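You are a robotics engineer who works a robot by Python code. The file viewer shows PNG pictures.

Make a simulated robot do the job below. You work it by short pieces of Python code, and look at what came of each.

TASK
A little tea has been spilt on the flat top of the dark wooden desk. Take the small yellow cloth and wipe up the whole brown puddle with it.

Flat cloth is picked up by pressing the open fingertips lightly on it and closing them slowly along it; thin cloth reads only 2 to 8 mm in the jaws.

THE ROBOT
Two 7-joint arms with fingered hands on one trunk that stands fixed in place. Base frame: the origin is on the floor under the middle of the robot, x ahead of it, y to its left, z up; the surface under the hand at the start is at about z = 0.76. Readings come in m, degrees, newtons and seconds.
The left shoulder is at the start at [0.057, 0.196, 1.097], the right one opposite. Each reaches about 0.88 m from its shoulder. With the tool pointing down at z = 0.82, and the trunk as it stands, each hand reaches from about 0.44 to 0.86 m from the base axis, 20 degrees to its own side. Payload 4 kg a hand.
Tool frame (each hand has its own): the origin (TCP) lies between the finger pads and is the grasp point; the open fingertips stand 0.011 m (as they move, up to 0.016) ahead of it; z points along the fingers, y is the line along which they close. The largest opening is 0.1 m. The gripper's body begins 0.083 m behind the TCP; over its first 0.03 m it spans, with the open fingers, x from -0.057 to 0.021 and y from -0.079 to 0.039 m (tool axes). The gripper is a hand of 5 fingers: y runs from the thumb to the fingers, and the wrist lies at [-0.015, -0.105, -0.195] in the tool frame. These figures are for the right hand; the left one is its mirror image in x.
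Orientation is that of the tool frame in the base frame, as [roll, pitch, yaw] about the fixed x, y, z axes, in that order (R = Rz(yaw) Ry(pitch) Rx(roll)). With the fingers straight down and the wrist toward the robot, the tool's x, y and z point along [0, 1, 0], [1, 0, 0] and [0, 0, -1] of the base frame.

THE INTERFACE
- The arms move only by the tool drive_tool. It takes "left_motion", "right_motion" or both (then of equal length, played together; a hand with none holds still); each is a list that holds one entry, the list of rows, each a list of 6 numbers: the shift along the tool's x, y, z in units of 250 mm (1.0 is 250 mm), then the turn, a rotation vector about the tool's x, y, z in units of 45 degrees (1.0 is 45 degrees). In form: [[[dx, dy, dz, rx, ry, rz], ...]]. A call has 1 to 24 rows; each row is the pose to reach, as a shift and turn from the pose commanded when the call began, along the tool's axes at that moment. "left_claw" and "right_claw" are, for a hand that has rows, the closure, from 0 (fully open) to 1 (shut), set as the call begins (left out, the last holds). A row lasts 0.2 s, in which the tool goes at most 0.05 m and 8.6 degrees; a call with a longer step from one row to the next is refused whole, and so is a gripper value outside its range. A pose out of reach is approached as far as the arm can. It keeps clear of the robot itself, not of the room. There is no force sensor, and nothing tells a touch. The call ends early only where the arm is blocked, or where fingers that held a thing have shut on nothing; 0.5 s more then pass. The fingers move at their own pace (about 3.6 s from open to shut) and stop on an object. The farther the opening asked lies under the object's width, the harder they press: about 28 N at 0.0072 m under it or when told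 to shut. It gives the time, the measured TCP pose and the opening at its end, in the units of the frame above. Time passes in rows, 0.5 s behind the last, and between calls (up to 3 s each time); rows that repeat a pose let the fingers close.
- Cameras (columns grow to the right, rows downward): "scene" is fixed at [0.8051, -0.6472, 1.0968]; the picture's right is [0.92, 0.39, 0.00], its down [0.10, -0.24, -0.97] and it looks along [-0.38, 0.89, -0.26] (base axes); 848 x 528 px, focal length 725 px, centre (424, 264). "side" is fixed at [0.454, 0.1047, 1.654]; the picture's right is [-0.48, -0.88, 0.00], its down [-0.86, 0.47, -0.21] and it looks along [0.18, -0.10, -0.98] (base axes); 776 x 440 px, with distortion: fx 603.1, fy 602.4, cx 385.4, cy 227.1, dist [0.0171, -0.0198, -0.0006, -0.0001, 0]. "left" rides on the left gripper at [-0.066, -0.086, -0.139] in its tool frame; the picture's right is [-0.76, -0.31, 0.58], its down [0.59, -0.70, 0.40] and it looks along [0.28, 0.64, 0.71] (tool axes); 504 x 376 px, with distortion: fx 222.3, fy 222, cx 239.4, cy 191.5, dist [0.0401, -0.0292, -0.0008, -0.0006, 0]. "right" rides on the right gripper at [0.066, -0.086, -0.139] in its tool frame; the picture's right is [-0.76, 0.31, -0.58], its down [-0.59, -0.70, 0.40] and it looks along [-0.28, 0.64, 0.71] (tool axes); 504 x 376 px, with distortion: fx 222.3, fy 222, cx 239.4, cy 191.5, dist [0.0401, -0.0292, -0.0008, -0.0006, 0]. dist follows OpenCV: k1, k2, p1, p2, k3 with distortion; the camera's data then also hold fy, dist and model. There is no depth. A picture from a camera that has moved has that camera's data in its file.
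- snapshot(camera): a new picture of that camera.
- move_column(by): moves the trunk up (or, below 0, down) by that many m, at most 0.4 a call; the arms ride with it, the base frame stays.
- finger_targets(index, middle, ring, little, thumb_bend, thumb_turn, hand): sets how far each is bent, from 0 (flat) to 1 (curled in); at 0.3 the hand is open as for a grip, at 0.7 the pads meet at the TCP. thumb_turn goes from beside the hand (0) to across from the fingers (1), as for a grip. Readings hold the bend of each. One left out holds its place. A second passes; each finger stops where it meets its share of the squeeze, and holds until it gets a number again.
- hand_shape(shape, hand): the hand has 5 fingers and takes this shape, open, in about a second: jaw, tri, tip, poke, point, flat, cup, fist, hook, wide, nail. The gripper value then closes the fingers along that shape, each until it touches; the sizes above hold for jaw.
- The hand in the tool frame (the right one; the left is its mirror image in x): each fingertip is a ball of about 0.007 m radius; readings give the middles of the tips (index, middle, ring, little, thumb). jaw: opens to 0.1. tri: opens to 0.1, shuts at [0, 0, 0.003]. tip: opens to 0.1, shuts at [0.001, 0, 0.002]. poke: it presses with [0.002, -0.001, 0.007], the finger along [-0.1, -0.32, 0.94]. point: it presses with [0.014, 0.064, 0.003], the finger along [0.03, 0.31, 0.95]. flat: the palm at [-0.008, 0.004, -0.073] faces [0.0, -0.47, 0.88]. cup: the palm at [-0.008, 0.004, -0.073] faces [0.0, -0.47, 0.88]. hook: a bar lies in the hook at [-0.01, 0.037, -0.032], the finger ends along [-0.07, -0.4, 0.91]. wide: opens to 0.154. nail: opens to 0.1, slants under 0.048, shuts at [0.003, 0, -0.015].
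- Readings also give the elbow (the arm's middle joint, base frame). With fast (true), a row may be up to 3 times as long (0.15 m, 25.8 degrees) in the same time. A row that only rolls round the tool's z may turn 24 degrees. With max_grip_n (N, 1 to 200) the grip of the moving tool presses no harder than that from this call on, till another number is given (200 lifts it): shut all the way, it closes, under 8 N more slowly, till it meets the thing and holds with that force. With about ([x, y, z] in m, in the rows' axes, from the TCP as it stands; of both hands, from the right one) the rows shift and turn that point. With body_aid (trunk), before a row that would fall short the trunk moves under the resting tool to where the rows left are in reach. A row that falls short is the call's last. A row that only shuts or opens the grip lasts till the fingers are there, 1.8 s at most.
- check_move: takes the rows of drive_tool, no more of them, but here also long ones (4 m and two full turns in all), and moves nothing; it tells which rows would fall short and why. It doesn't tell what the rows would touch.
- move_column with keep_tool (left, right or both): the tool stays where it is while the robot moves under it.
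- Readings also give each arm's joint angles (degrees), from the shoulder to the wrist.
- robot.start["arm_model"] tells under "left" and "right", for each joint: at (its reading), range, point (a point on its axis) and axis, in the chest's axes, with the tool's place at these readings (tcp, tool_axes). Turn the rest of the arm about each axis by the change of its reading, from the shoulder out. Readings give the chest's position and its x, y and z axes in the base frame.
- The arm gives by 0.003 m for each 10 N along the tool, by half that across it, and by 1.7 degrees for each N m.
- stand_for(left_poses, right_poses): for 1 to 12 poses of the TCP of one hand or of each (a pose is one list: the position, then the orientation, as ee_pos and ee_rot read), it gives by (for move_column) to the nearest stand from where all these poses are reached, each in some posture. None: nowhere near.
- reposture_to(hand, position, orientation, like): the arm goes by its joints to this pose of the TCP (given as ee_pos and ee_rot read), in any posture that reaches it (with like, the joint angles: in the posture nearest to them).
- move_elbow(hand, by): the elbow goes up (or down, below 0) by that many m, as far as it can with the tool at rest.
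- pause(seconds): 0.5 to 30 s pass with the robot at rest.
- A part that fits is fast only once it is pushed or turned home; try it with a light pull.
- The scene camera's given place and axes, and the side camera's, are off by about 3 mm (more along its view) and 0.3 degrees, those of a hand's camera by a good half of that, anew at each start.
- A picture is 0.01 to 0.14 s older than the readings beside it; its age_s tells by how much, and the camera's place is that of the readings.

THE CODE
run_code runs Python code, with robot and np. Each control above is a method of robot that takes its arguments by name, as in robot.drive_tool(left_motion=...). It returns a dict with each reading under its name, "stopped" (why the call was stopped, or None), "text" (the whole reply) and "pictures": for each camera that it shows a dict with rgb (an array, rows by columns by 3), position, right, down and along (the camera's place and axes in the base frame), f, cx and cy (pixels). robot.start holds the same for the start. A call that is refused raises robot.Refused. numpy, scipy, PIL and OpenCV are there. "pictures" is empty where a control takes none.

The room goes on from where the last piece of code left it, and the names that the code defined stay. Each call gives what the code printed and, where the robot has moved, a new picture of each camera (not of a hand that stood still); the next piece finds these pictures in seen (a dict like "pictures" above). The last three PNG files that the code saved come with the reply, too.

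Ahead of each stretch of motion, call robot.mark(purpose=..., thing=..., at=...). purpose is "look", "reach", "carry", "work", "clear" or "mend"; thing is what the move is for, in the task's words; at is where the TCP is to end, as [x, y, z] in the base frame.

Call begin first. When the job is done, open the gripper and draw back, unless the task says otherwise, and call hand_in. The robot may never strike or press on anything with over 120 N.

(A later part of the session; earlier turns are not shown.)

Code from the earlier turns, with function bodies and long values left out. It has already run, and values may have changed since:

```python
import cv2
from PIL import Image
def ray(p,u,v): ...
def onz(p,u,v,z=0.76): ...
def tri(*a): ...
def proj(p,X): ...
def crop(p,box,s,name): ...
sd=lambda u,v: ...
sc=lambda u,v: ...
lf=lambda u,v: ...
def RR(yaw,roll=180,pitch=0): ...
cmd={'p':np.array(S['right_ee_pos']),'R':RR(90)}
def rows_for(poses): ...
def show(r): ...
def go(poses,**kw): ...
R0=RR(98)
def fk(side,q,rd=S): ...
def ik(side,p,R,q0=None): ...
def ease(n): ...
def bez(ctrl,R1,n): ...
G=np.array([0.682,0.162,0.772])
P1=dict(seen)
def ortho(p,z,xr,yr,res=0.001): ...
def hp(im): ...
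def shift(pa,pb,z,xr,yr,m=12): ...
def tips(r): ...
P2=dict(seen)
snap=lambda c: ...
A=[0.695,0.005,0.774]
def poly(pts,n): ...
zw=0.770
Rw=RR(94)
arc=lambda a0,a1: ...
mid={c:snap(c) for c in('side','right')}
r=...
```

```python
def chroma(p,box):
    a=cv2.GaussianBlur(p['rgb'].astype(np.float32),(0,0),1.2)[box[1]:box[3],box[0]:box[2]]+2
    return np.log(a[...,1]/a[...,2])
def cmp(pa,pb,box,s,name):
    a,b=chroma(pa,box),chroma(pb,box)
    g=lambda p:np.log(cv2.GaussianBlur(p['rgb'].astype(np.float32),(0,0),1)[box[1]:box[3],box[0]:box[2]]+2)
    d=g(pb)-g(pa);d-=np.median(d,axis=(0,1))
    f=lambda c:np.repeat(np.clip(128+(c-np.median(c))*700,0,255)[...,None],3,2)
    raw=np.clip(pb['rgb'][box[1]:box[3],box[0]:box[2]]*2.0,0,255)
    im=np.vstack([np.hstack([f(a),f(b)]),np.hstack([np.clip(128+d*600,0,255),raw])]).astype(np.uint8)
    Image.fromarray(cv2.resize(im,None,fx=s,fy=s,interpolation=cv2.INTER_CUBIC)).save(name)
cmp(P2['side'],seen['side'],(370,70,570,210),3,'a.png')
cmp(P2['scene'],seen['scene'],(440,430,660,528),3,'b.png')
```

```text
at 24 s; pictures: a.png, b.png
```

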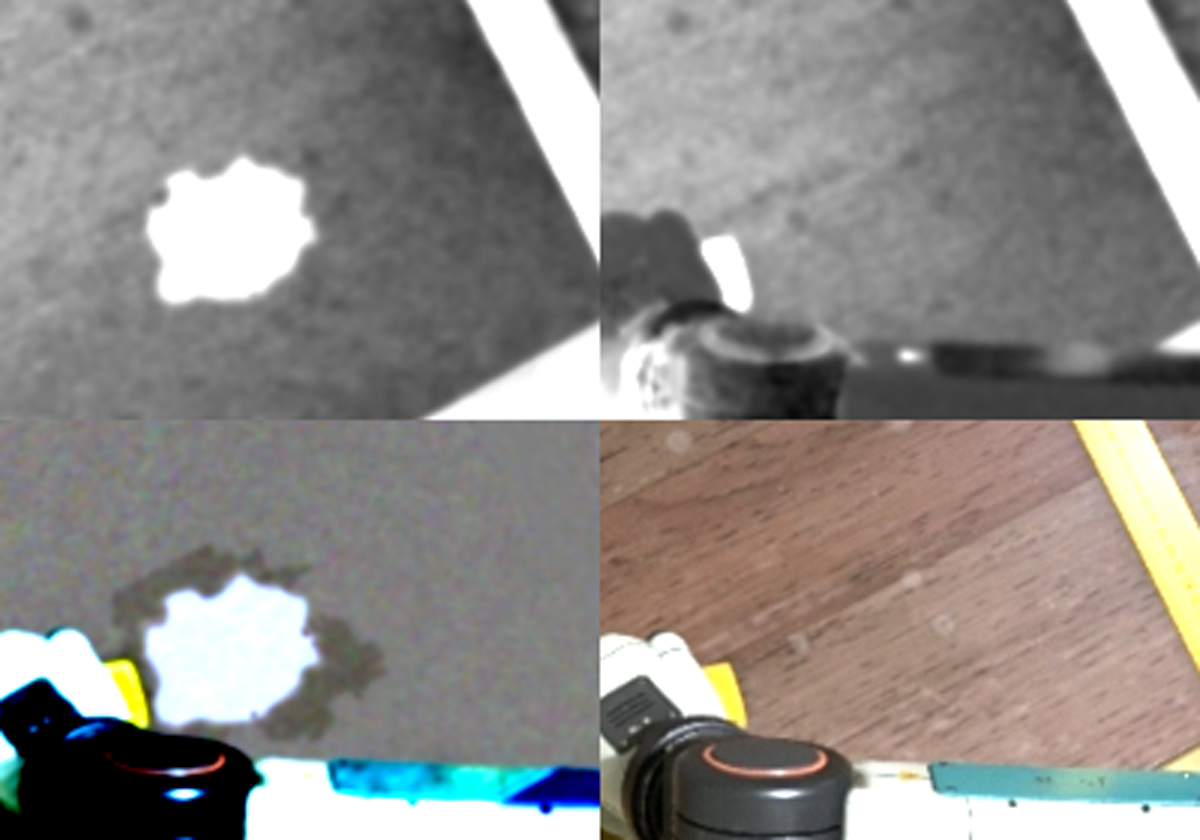

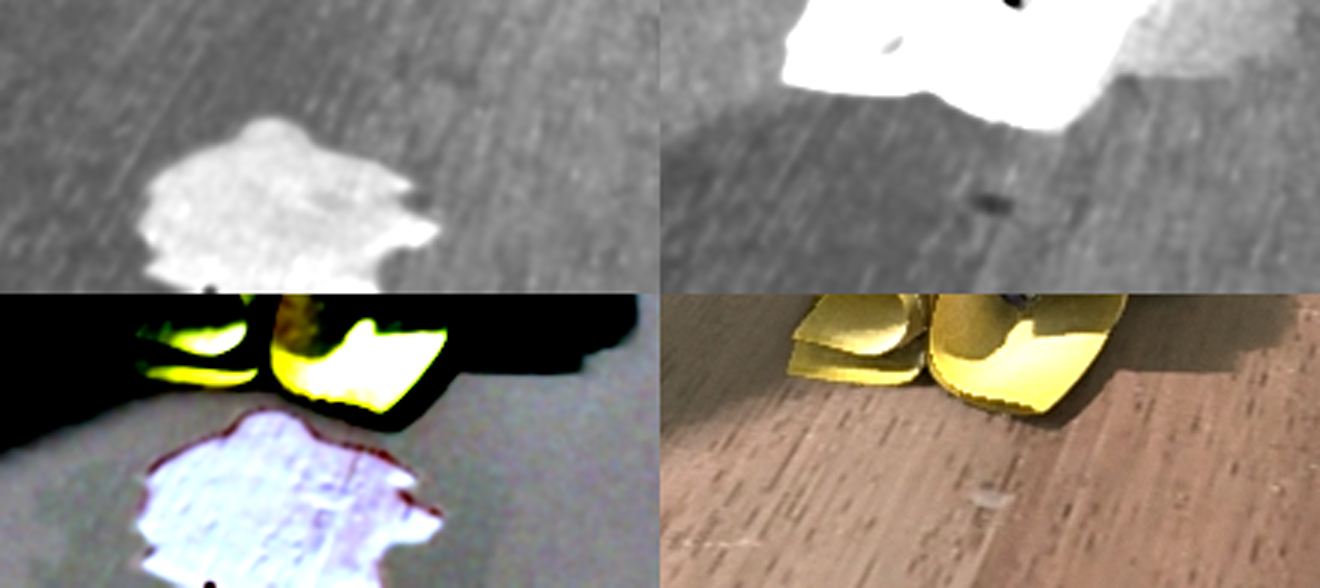

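```python
def avg(c,n=4):
    ps=[snap(c) for _ in range(n)];p=dict(ps[0]);p['rgb']=np.mean([q['rgb'].astype(np.float32) for q in ps],0);return p
W1={c:avg(c) for c in('side','scene')}
ref=dict(P2['side']);ref['rgb']=(P2['side']['rgb'].astype(np.float32)+P1['side']['rgb'])/2
def film(p,name,xr=(0.56,0.82),yr=(-0.30,0.08)):
    g=lambda p:np.log(cv2.GaussianBlur(ortho(p,0.76,xr,yr).astype(np.float32),(0,0),1.5).clip(0)+2)
    d=g(p)-g(ref);d-=np.median(d[:50,100:300],axis=(0,1))
    im=cv2.resize(np.clip(128+d*1200,0,255).astype(np.uint8),None,fx=3,fy=3,interpolation=cv2.INTER_CUBIC)
    for x in np.arange(0.6,0.81,0.05):
        v=int((xr[1]-x)*3000);cv2.line(im,(0,v),(im.shape[1],v),(255,0,0),1);cv2.putText(im,'%.2f'%x,(0,v-3),0,0.5,(255,0,0))
    for y in np.arange(-0.25,0.06,0.05):
        u=int((yr[1]-y)*3000);cv2.line(im,(u,0),(u,im.shape[0]),(255,0,0),1);cv2.putText(im,'%.2f'%y,(u+2,14),0,0.5,(255,0,0))
    Image.fromarray(im).save(name);return d
d1=film(W1['side'],'a.png')
print(d1[155:170,258:270].mean((0,1)))
```

```text
[-0.0568 -0.061  -0.0727]
at 24 s; pictures: a.png
```

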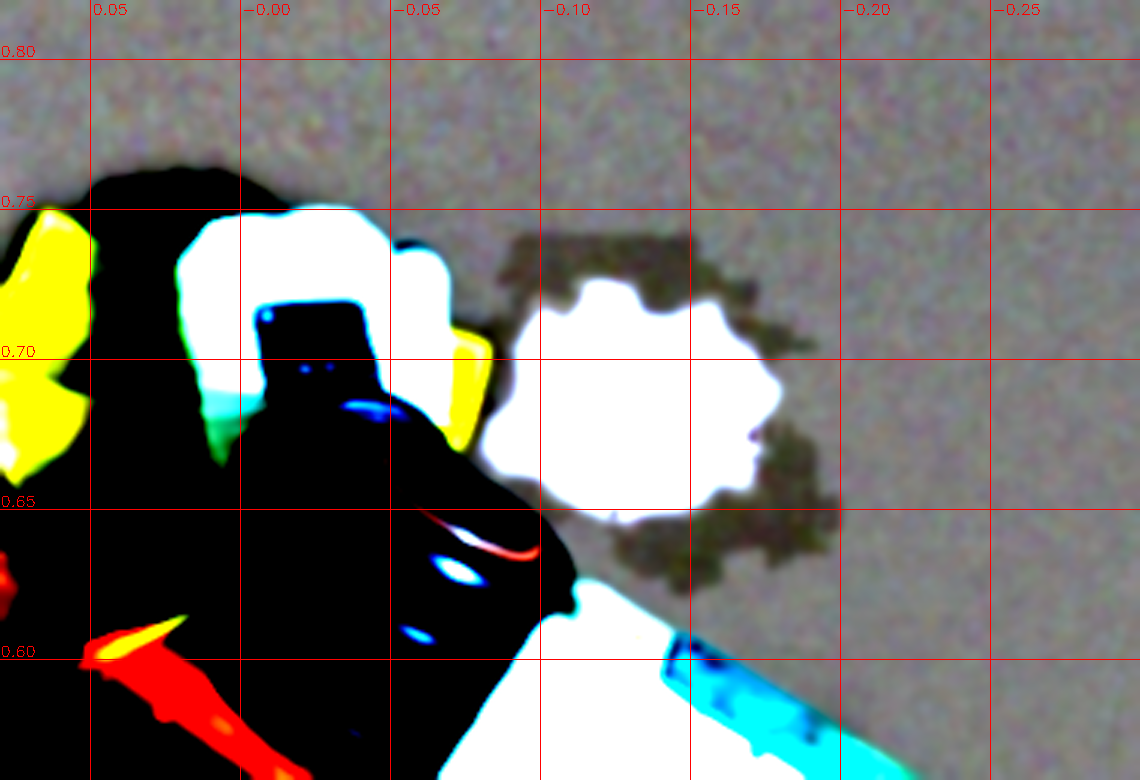

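```python
arc=lambda a0,a1:[[0.689+0.033*np.cos(a),-0.168-0.024*np.sin(a),zw] for a in np.radians(np.linspace(a0,a1,6))]
robot.mark(purpose='work',thing='brown puddle',at=[0.689,-0.192,zw])
r=go([(p,Rw) for p in poly([cmd['p'],[0.70,-0.015,zw],[0.716,-0.045,zw],[0.722,-0.075,zw]]+arc(0,90),22)])
mid2={c:snap(c) for c in('side','scene')}
if not r['stopped']:
    robot.mark(purpose='work',thing='brown puddle',at=[0.675,0.02,zw])
    r=go([(p,Rw) for p in poly(arc(90,180)+[[0.656,-0.09,zw],[0.662,-0.04,zw],[0.675,0.02,zw]],22)])
W2={c:avg(c) for c in('side','scene')}
d2=film(W2['side'],'a.png')
print(d2[155:170,258:270].mean((0,1)))
Image.fromarray(cv2.resize(np.clip(128+(d2-d1)*1200,0,255).astype(np.uint8),None,fx=3,fy=3)).save('b.png')
_=film(mid2['side'],'c.png')
```

```text
{'stopped': None, 'time_s': 28.4, 'right_ee_pos': [0.6923, -0.1918, 0.7744], 'right_ee_rot': [179.5, 0.2, 93.9], 'right_grip_width': 0.0, 'right_shape': 'jaw', 'right_bend': [0.74, 0.73, 0.72, 0.73, 0.58, 1.0], 'right_fingertips': [[0.0061, -0.0011, 0.0002], [-0.0111, -0.002, 0.0032], [-0.0266, -0.0006, 0.0007], [-0.0432, 0.0014, -0.0127], [0.0015, -0.0182, 0.0014]], 'right_joint angles': [77.3, 39.6, -80.0, 80.2, 49.8, -55.8, 45.1], 'right_elbow': [0.3271, -0.3913, 1.0084], "right joints allow a turn about the tool's z of": [100.0, -80.0], 'chest position': [0.0369, -0.0008, 1.0994]}
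{'stopped': None, 'time_s': 33.2, 'right_ee_pos': [0.6759, 0.0183, 0.7741], 'right_ee_rot': [180.0, 0.4, 93.7], 'right_grip_width': 0.0, 'right_shape': 'jaw', 'right_bend': [0.74, 0.73, 0.72, 0.73, 0.58, 1.0], 'right_fingertips': [[0.0061, -0.0011, 0.0002], [-0.0111, -0.002, 0.0032], [-0.0266, -0.0006, 0.0007], [-0.0432, 0.0014, -0.0127], [0.0015, -0.0182, 0.0014]], 'right_joint angles': [78.6, 14.7, -82.5, 73.5, 39.9, -67.4, 61.3], 'right_elbow': [0.3792, -0.256, 0.9922], "right joints allow a turn about the tool's z of": [70.0, -80.0], 'chest position': [0.0364, -0.0011, 1.0993]}
[-0.0255 -0.0313 -0.0352]
at 33 s; pictures: scene, right, side, a.png, b.png, c.png
```

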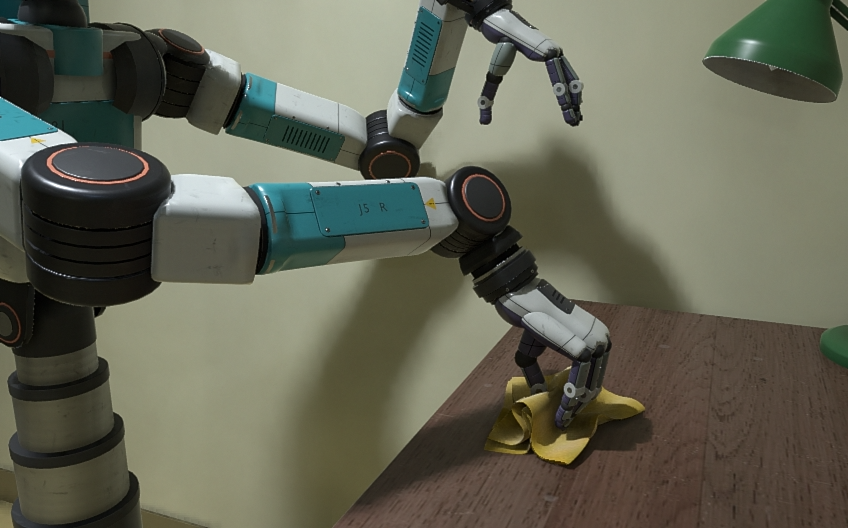

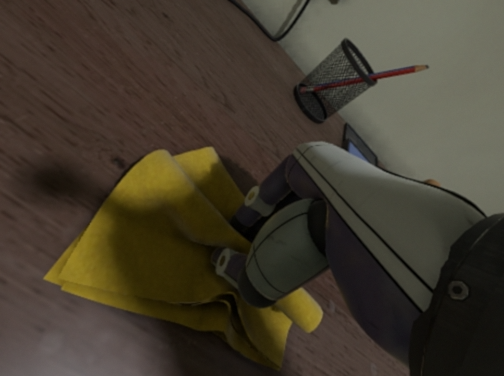

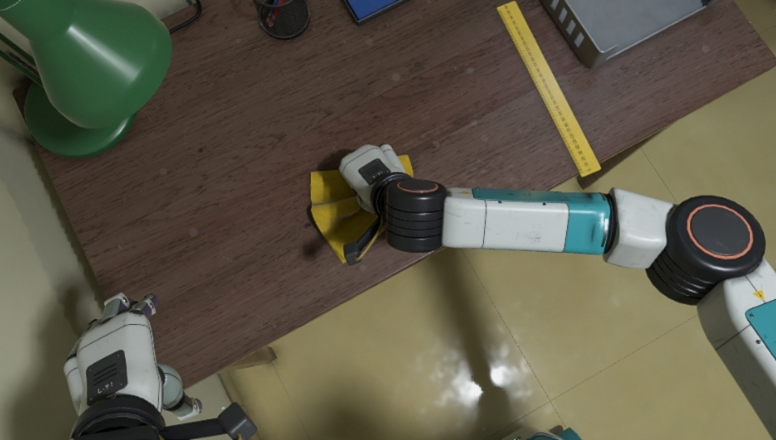

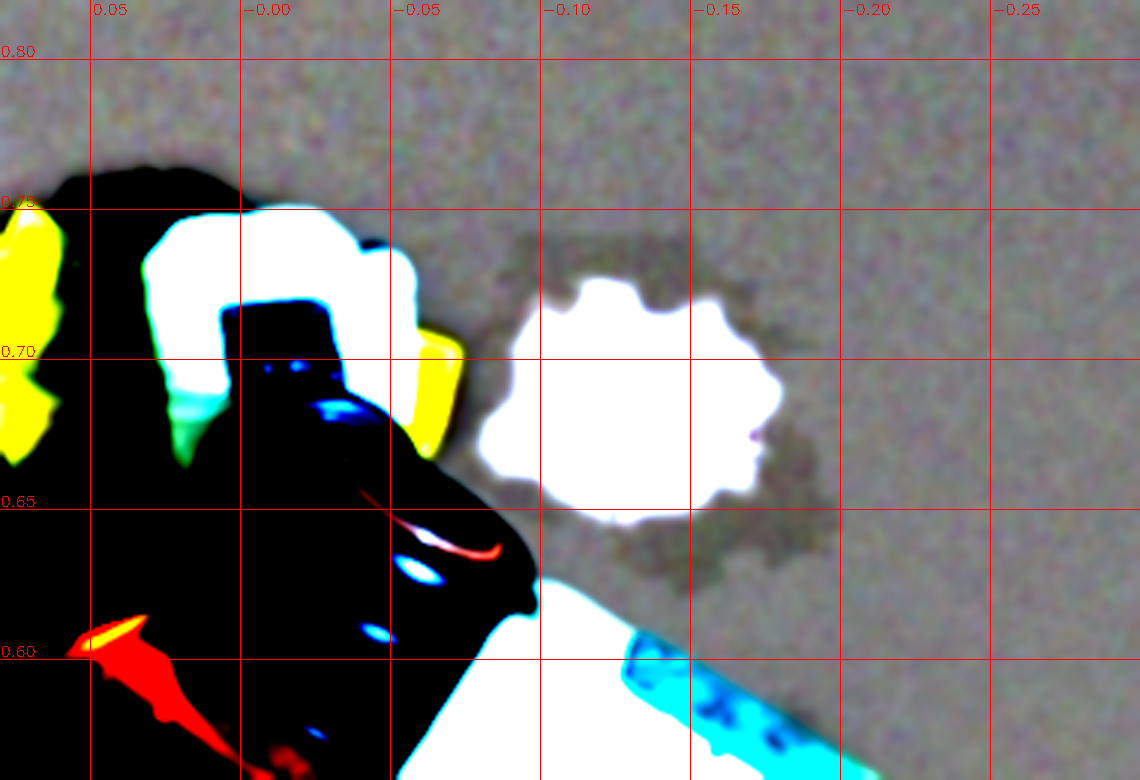

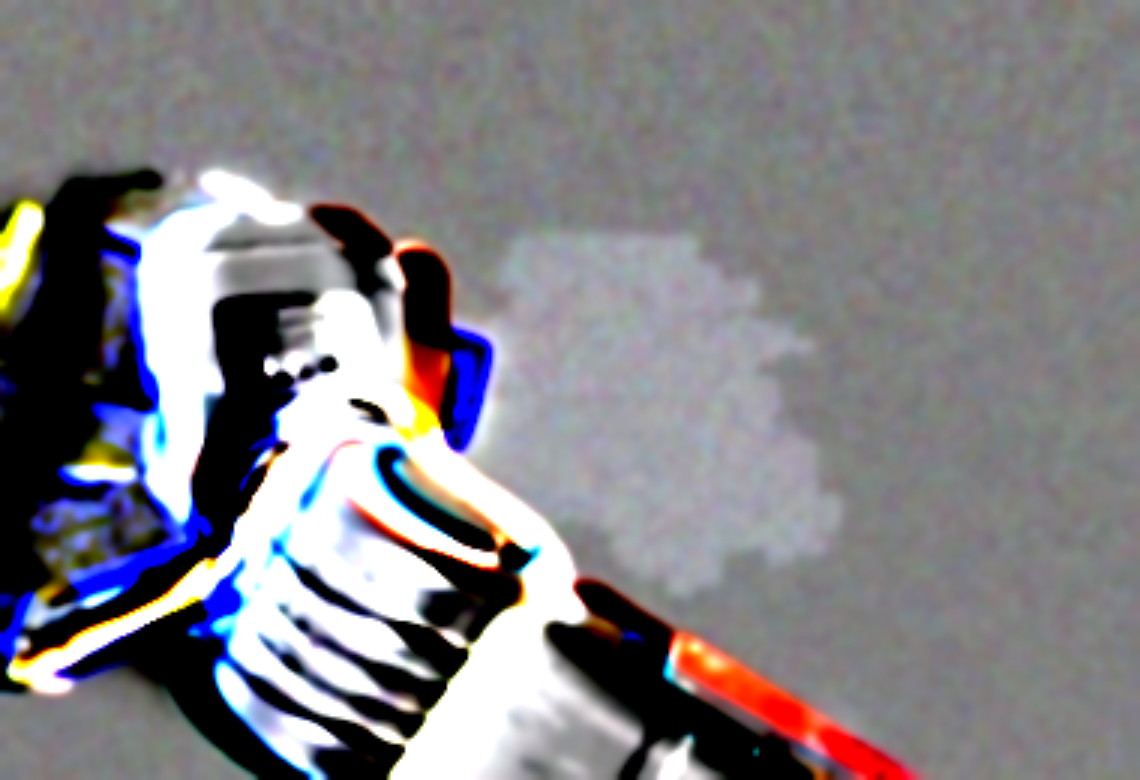

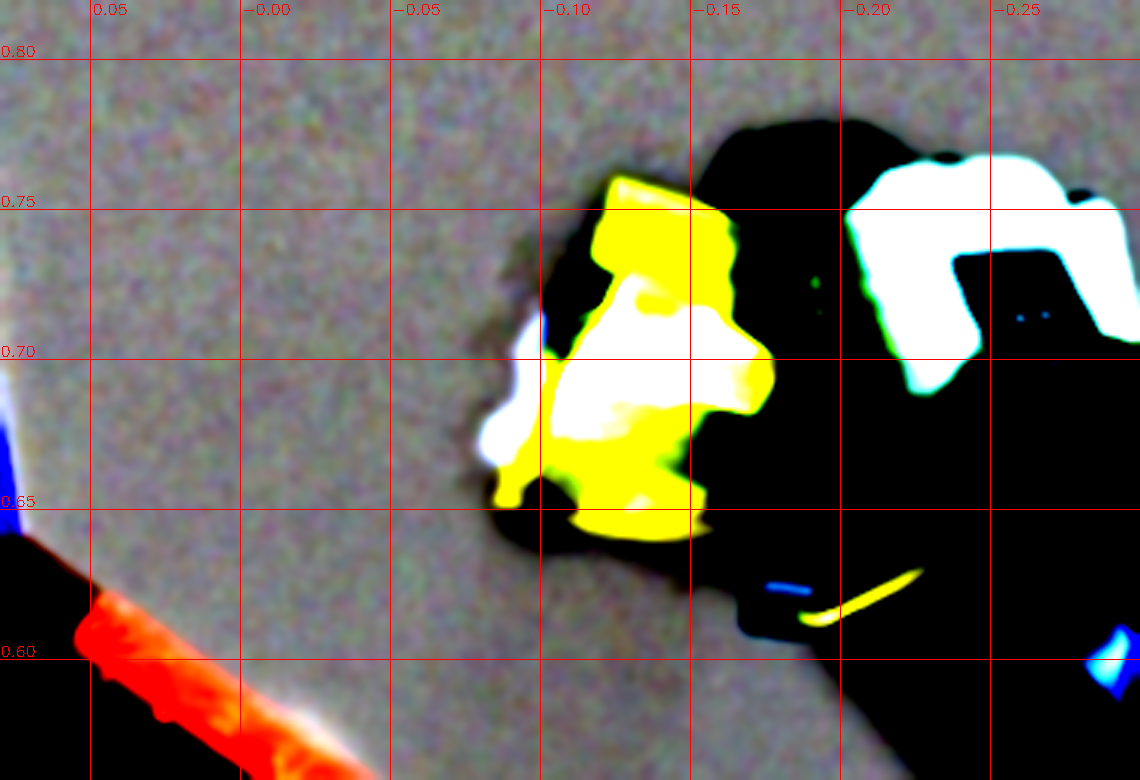

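```python
B=[0.687,0.160,0.776]
robot.mark(purpose='carry',thing='small yellow cloth',at=B)
path=bez([[0.676,0.03,0.812],[0.687,0.135,0.812],B],RR(100),12)
c=robot.check_move(right_motion=[rows_for(path)]);print(c['text'])
if 'every row' in c['text']:
    r=go(path)
    W3={c:avg(c) for c in('side','scene')}
    d3=film(W3['side'],'a.png');print(d3[155:170,258:270].mean((0,1)))
    crop(snap('scene'),(460,290,700,528),4,'b.png')
```

```text
every row is in reach
right fingertips at the last pose, as now bent (base frame): [[0.685, 0.167, 0.776], [0.687, 0.15, 0.773], [0.692, 0.134, 0.776], [0.697, 0.119, 0.789], [0.669, 0.16, 0.775]]
{'stopped': None, 'time_s': 35.9, 'right_ee_pos': [0.6879, 0.1608, 0.7758], 'right_ee_rot': [180.0, 0.1, 99.8], 'right_grip_width': 0.0, 'right_shape': 'jaw', 'right_bend': [0.74, 0.73, 0.72, 0.73, 0.58, 1.0], 'right_fingertips': [[0.0061, -0.0011, 0.0002], [-0.0111, -0.002, 0.0032], [-0.0266, -0.0006, 0.0007], [-0.0432, 0.0014, -0.0127], [0.0015, -0.0182, 0.0014]], 'right_joint angles': [82.3, -9.1, -86.7, 45.5, 45.6, -59.4, 55.1], 'right_elbow': [0.3803, -0.1107, 1.0122], "right joints allow a turn about the tool's z of": [30.0, -50.0], 'chest position': [0.0376, -0.0004, 1.1002]}
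[-0.021  -0.0213 -0.0257]
at 36 s; pictures: scene, right, side, a.png, b.png
```

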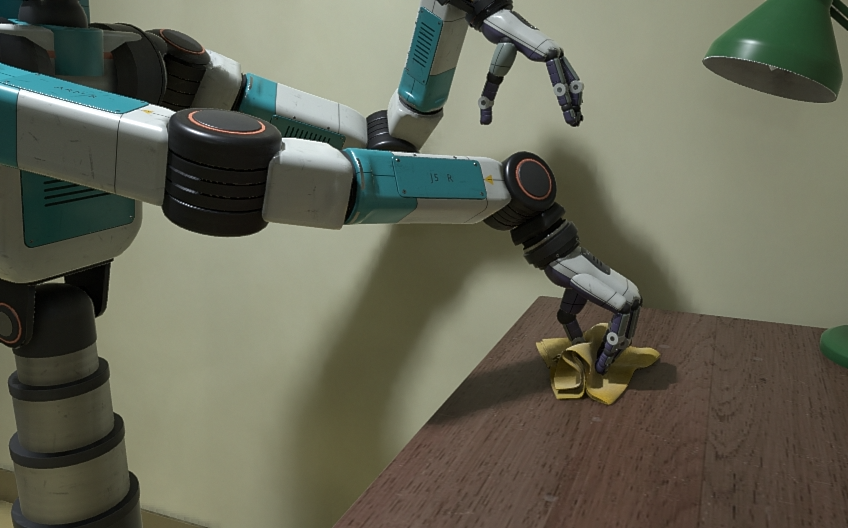

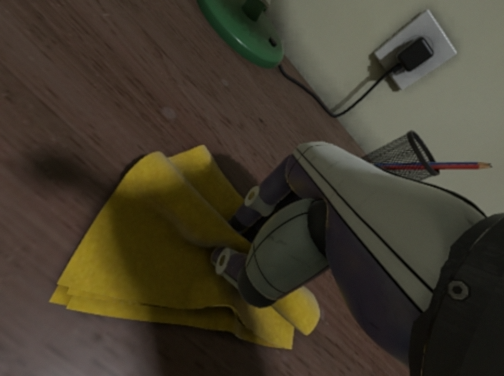

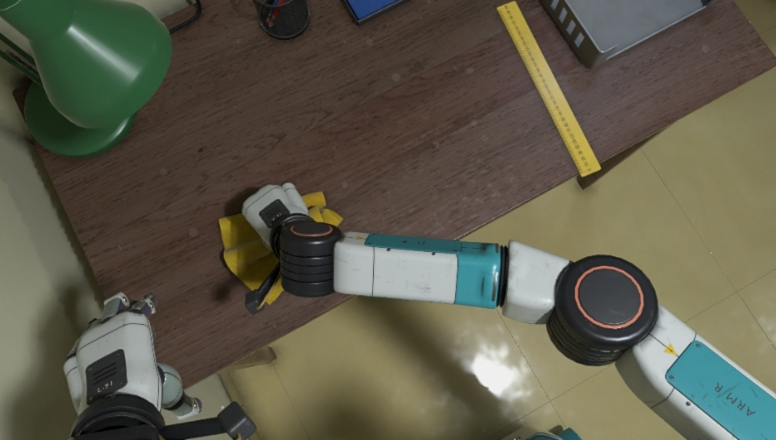

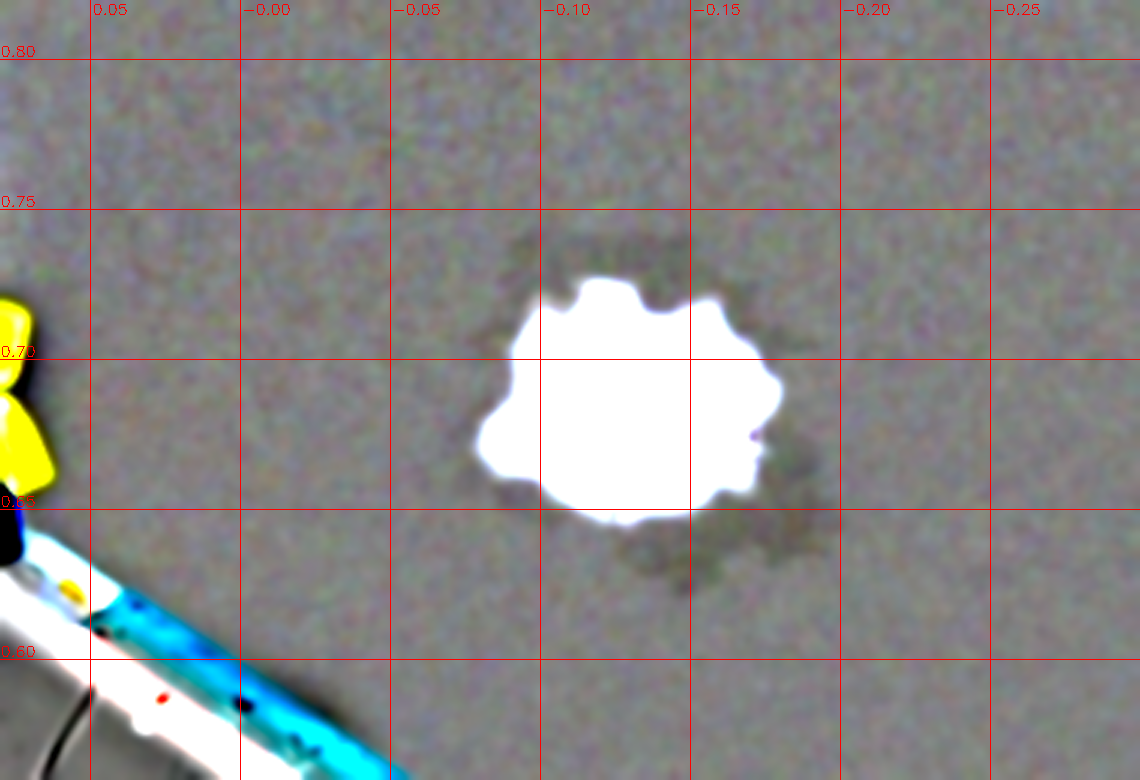

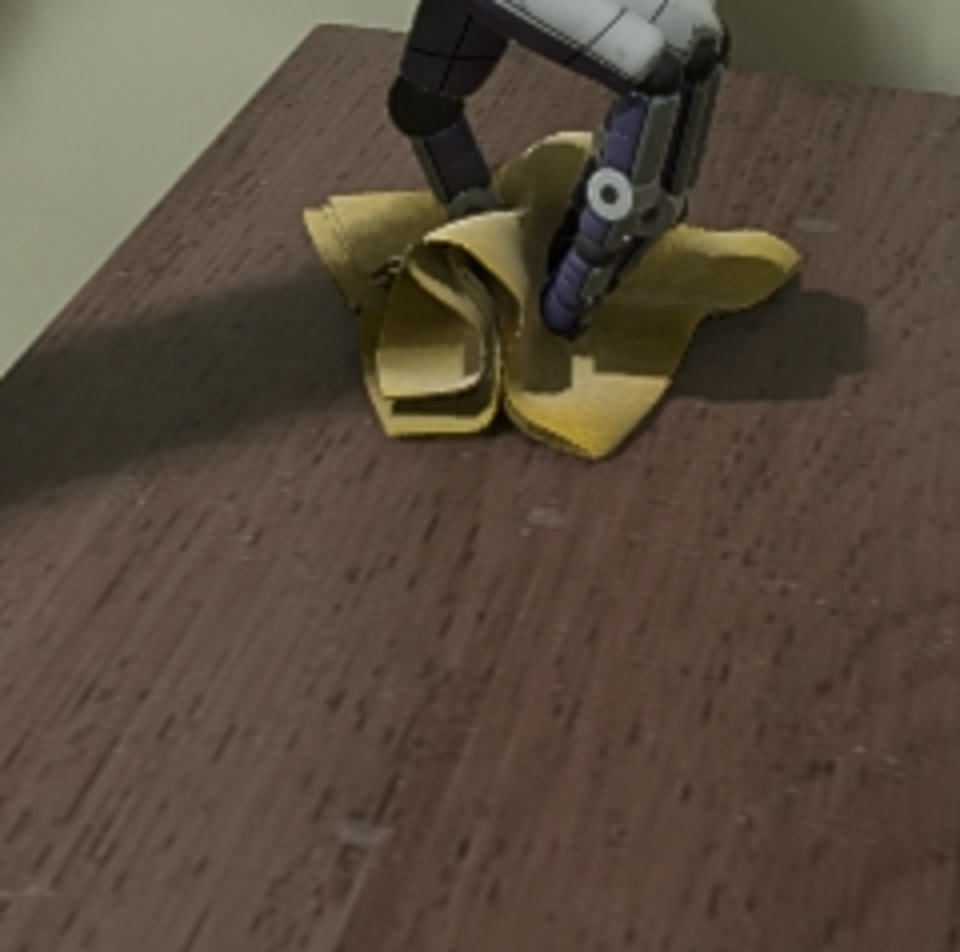

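```python
E=[0.62,0.0,0.92]
robot.mark(purpose='clear',thing='small yellow cloth',at=E)
hold=[(np.array([B[0],B[1],z]),RR(100)) for z in np.linspace(0.776,0.778,11)]
save=cmd['p'].copy();cmd['p']=hold[-1][0]
path=hold+bez([[B[0],B[1],0.86],[0.675,0.13,0.90],E],RR(94),13);cmd['p']=save
c=robot.check_move(right_motion=[rows_for(path)]);print(c['text'])
if 'every row' in c['text']:
    r=go(path,right_claw=0.0)
    W4={c:avg(c) for c in('side','scene')}
    d4=film(W4['side'],'a.png');print(d4[155:170,258:270].mean((0,1)))
    crop(snap('scene'),(460,290,700,528),4,'b.png')
    cmp(P2['side'],W3['side'],(340,70,570,230),3,'c.png')
```

```text
every row is in reach
right fingertips at the last pose, as now bent (base frame): [[0.619, 0.007, 0.92], [0.619, -0.01, 0.917], [0.622, -0.026, 0.92], [0.625, -0.042, 0.933], [0.602, 0.002, 0.919]]
{'stopped': None, 'time_s': 41.9, 'right_ee_pos': [0.6204, 0.0007, 0.9206], 'right_ee_rot': [179.7, 0.0, 94.1], 'right_grip_width': 0.0989, 'right_shape': 'jaw', 'right_bend': [0.3, 0.3, 0.3, 0.3, 0.31, 0.98], 'right_fingertips': [[0.0059, 0.0556, -0.0001], [-0.0108, 0.0562, 0.004], [-0.0272, 0.0568, 0.0002], [-0.0437, 0.0534, -0.02], [0.0003, -0.0585, 0.0024]], 'right_joint angles': [91.7, 23.9, -80.1, 95.2, 51.5, -82.7, 66.2], 'right_elbow': [0.3795, -0.3081, 1.0694], "right joints allow a turn about the tool's z of": [110.0, -130.0], 'chest position': [0.0374, 0.0002, 1.1008]}
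[-0.0097 -0.0127 -0.0123]
at 42 s; pictures: scene, right, side, a.png, b.png, c.png
```

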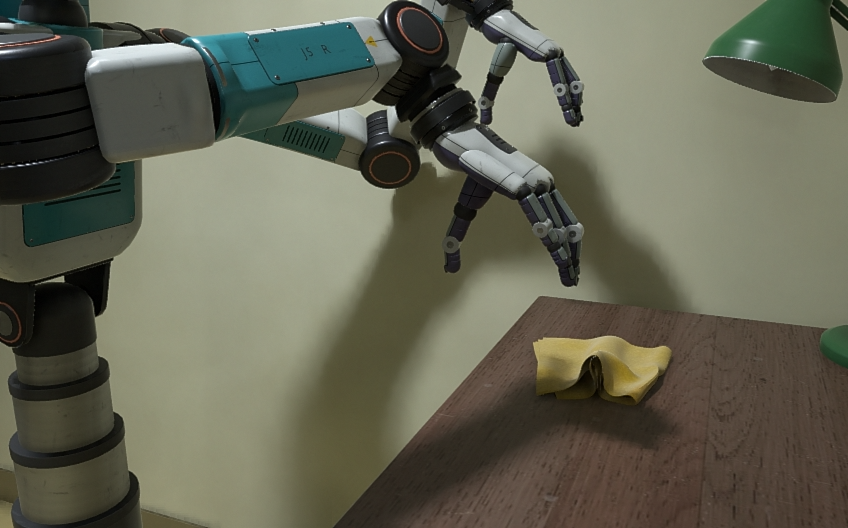

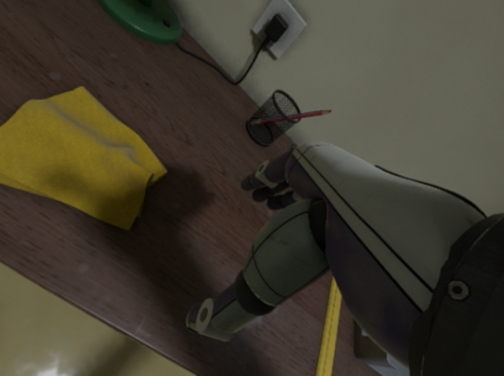

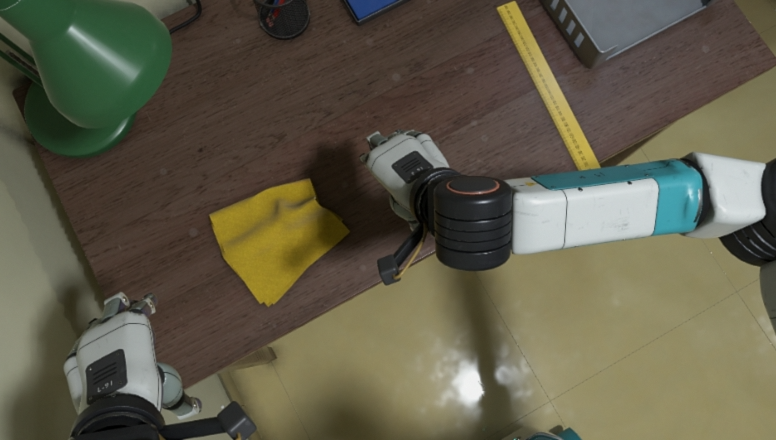

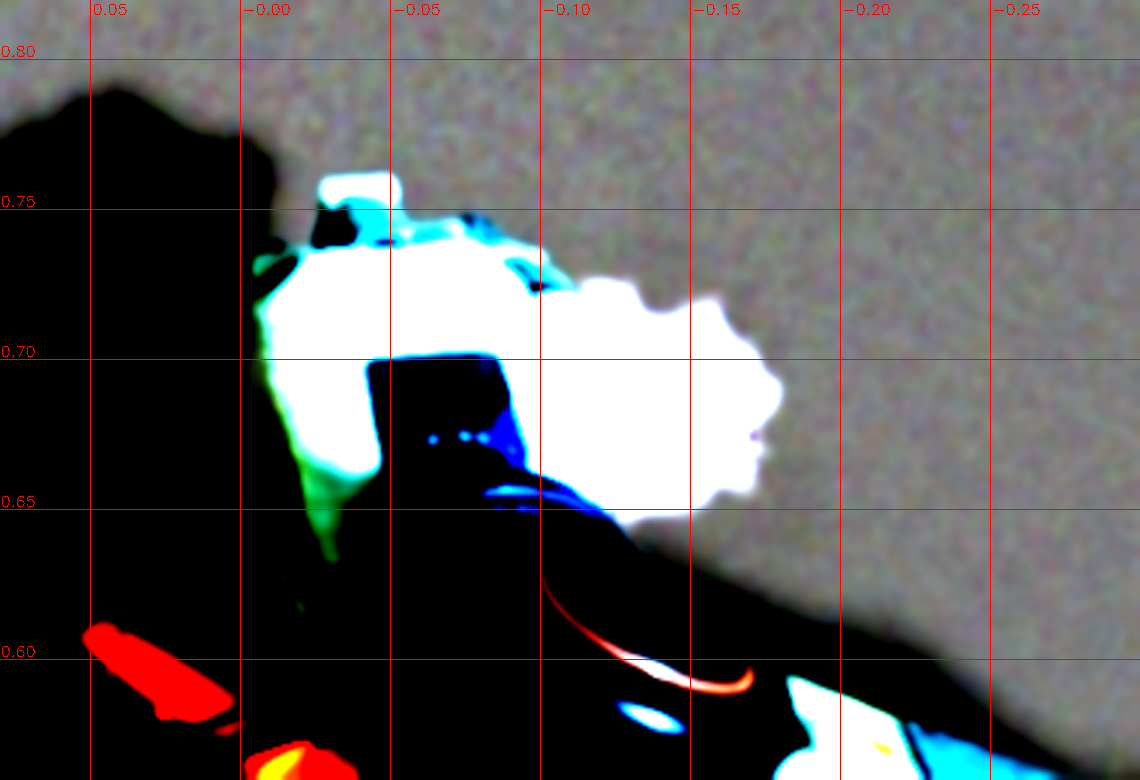

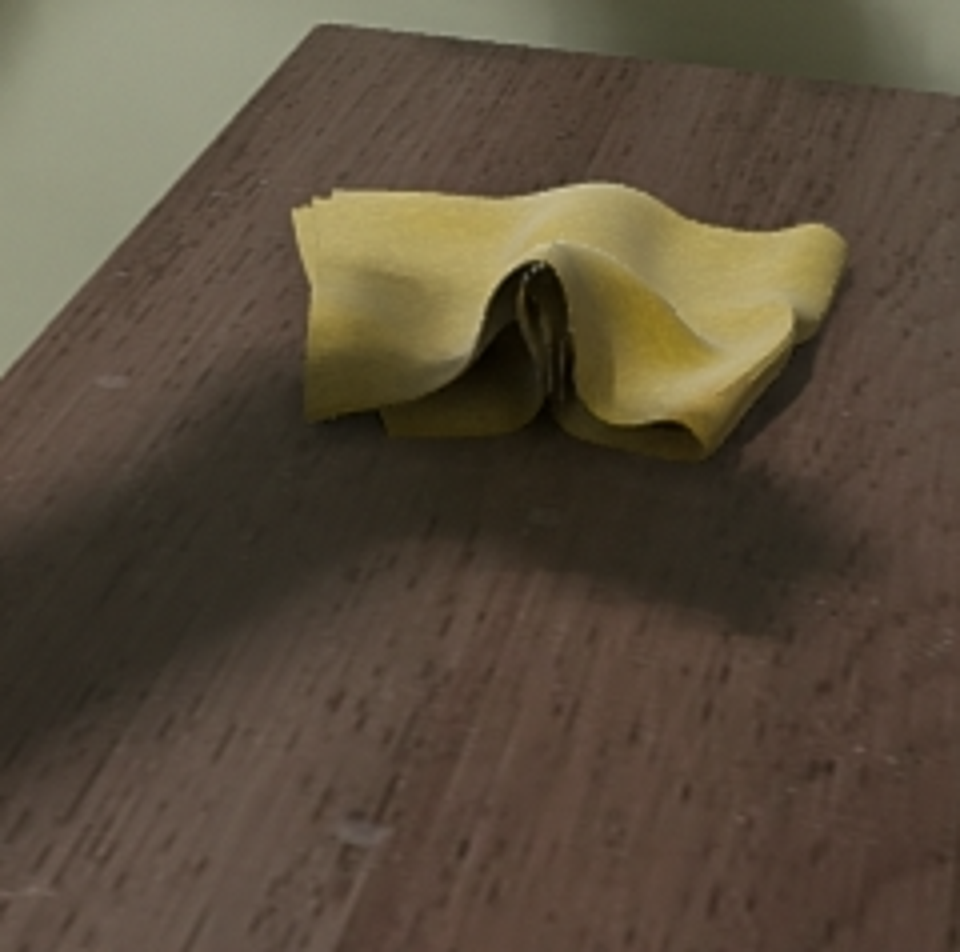

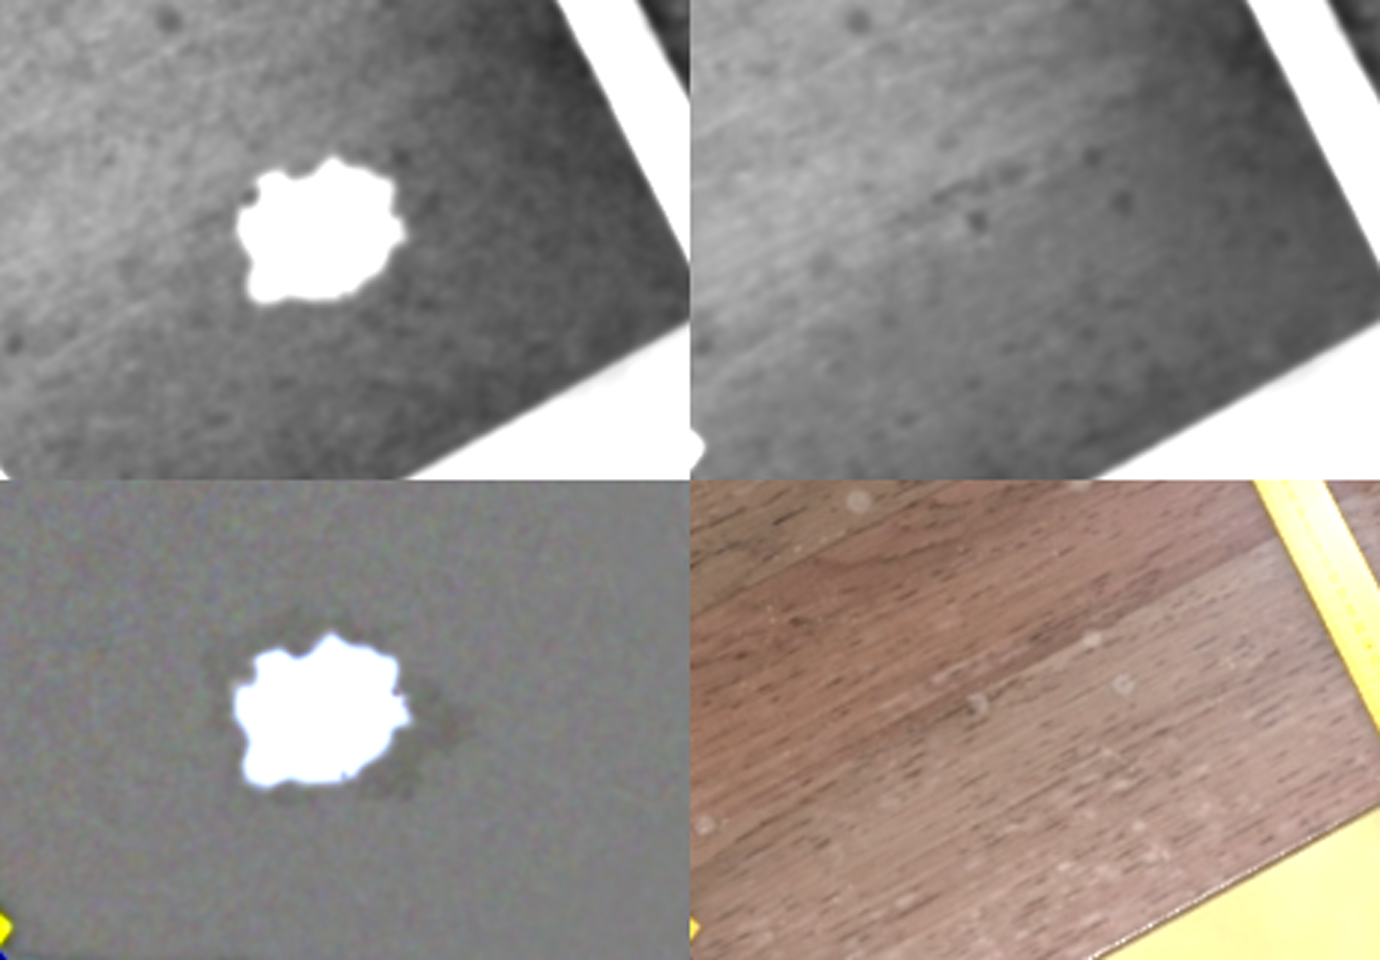

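Request:
hand_in()

```text
Handed in.
```

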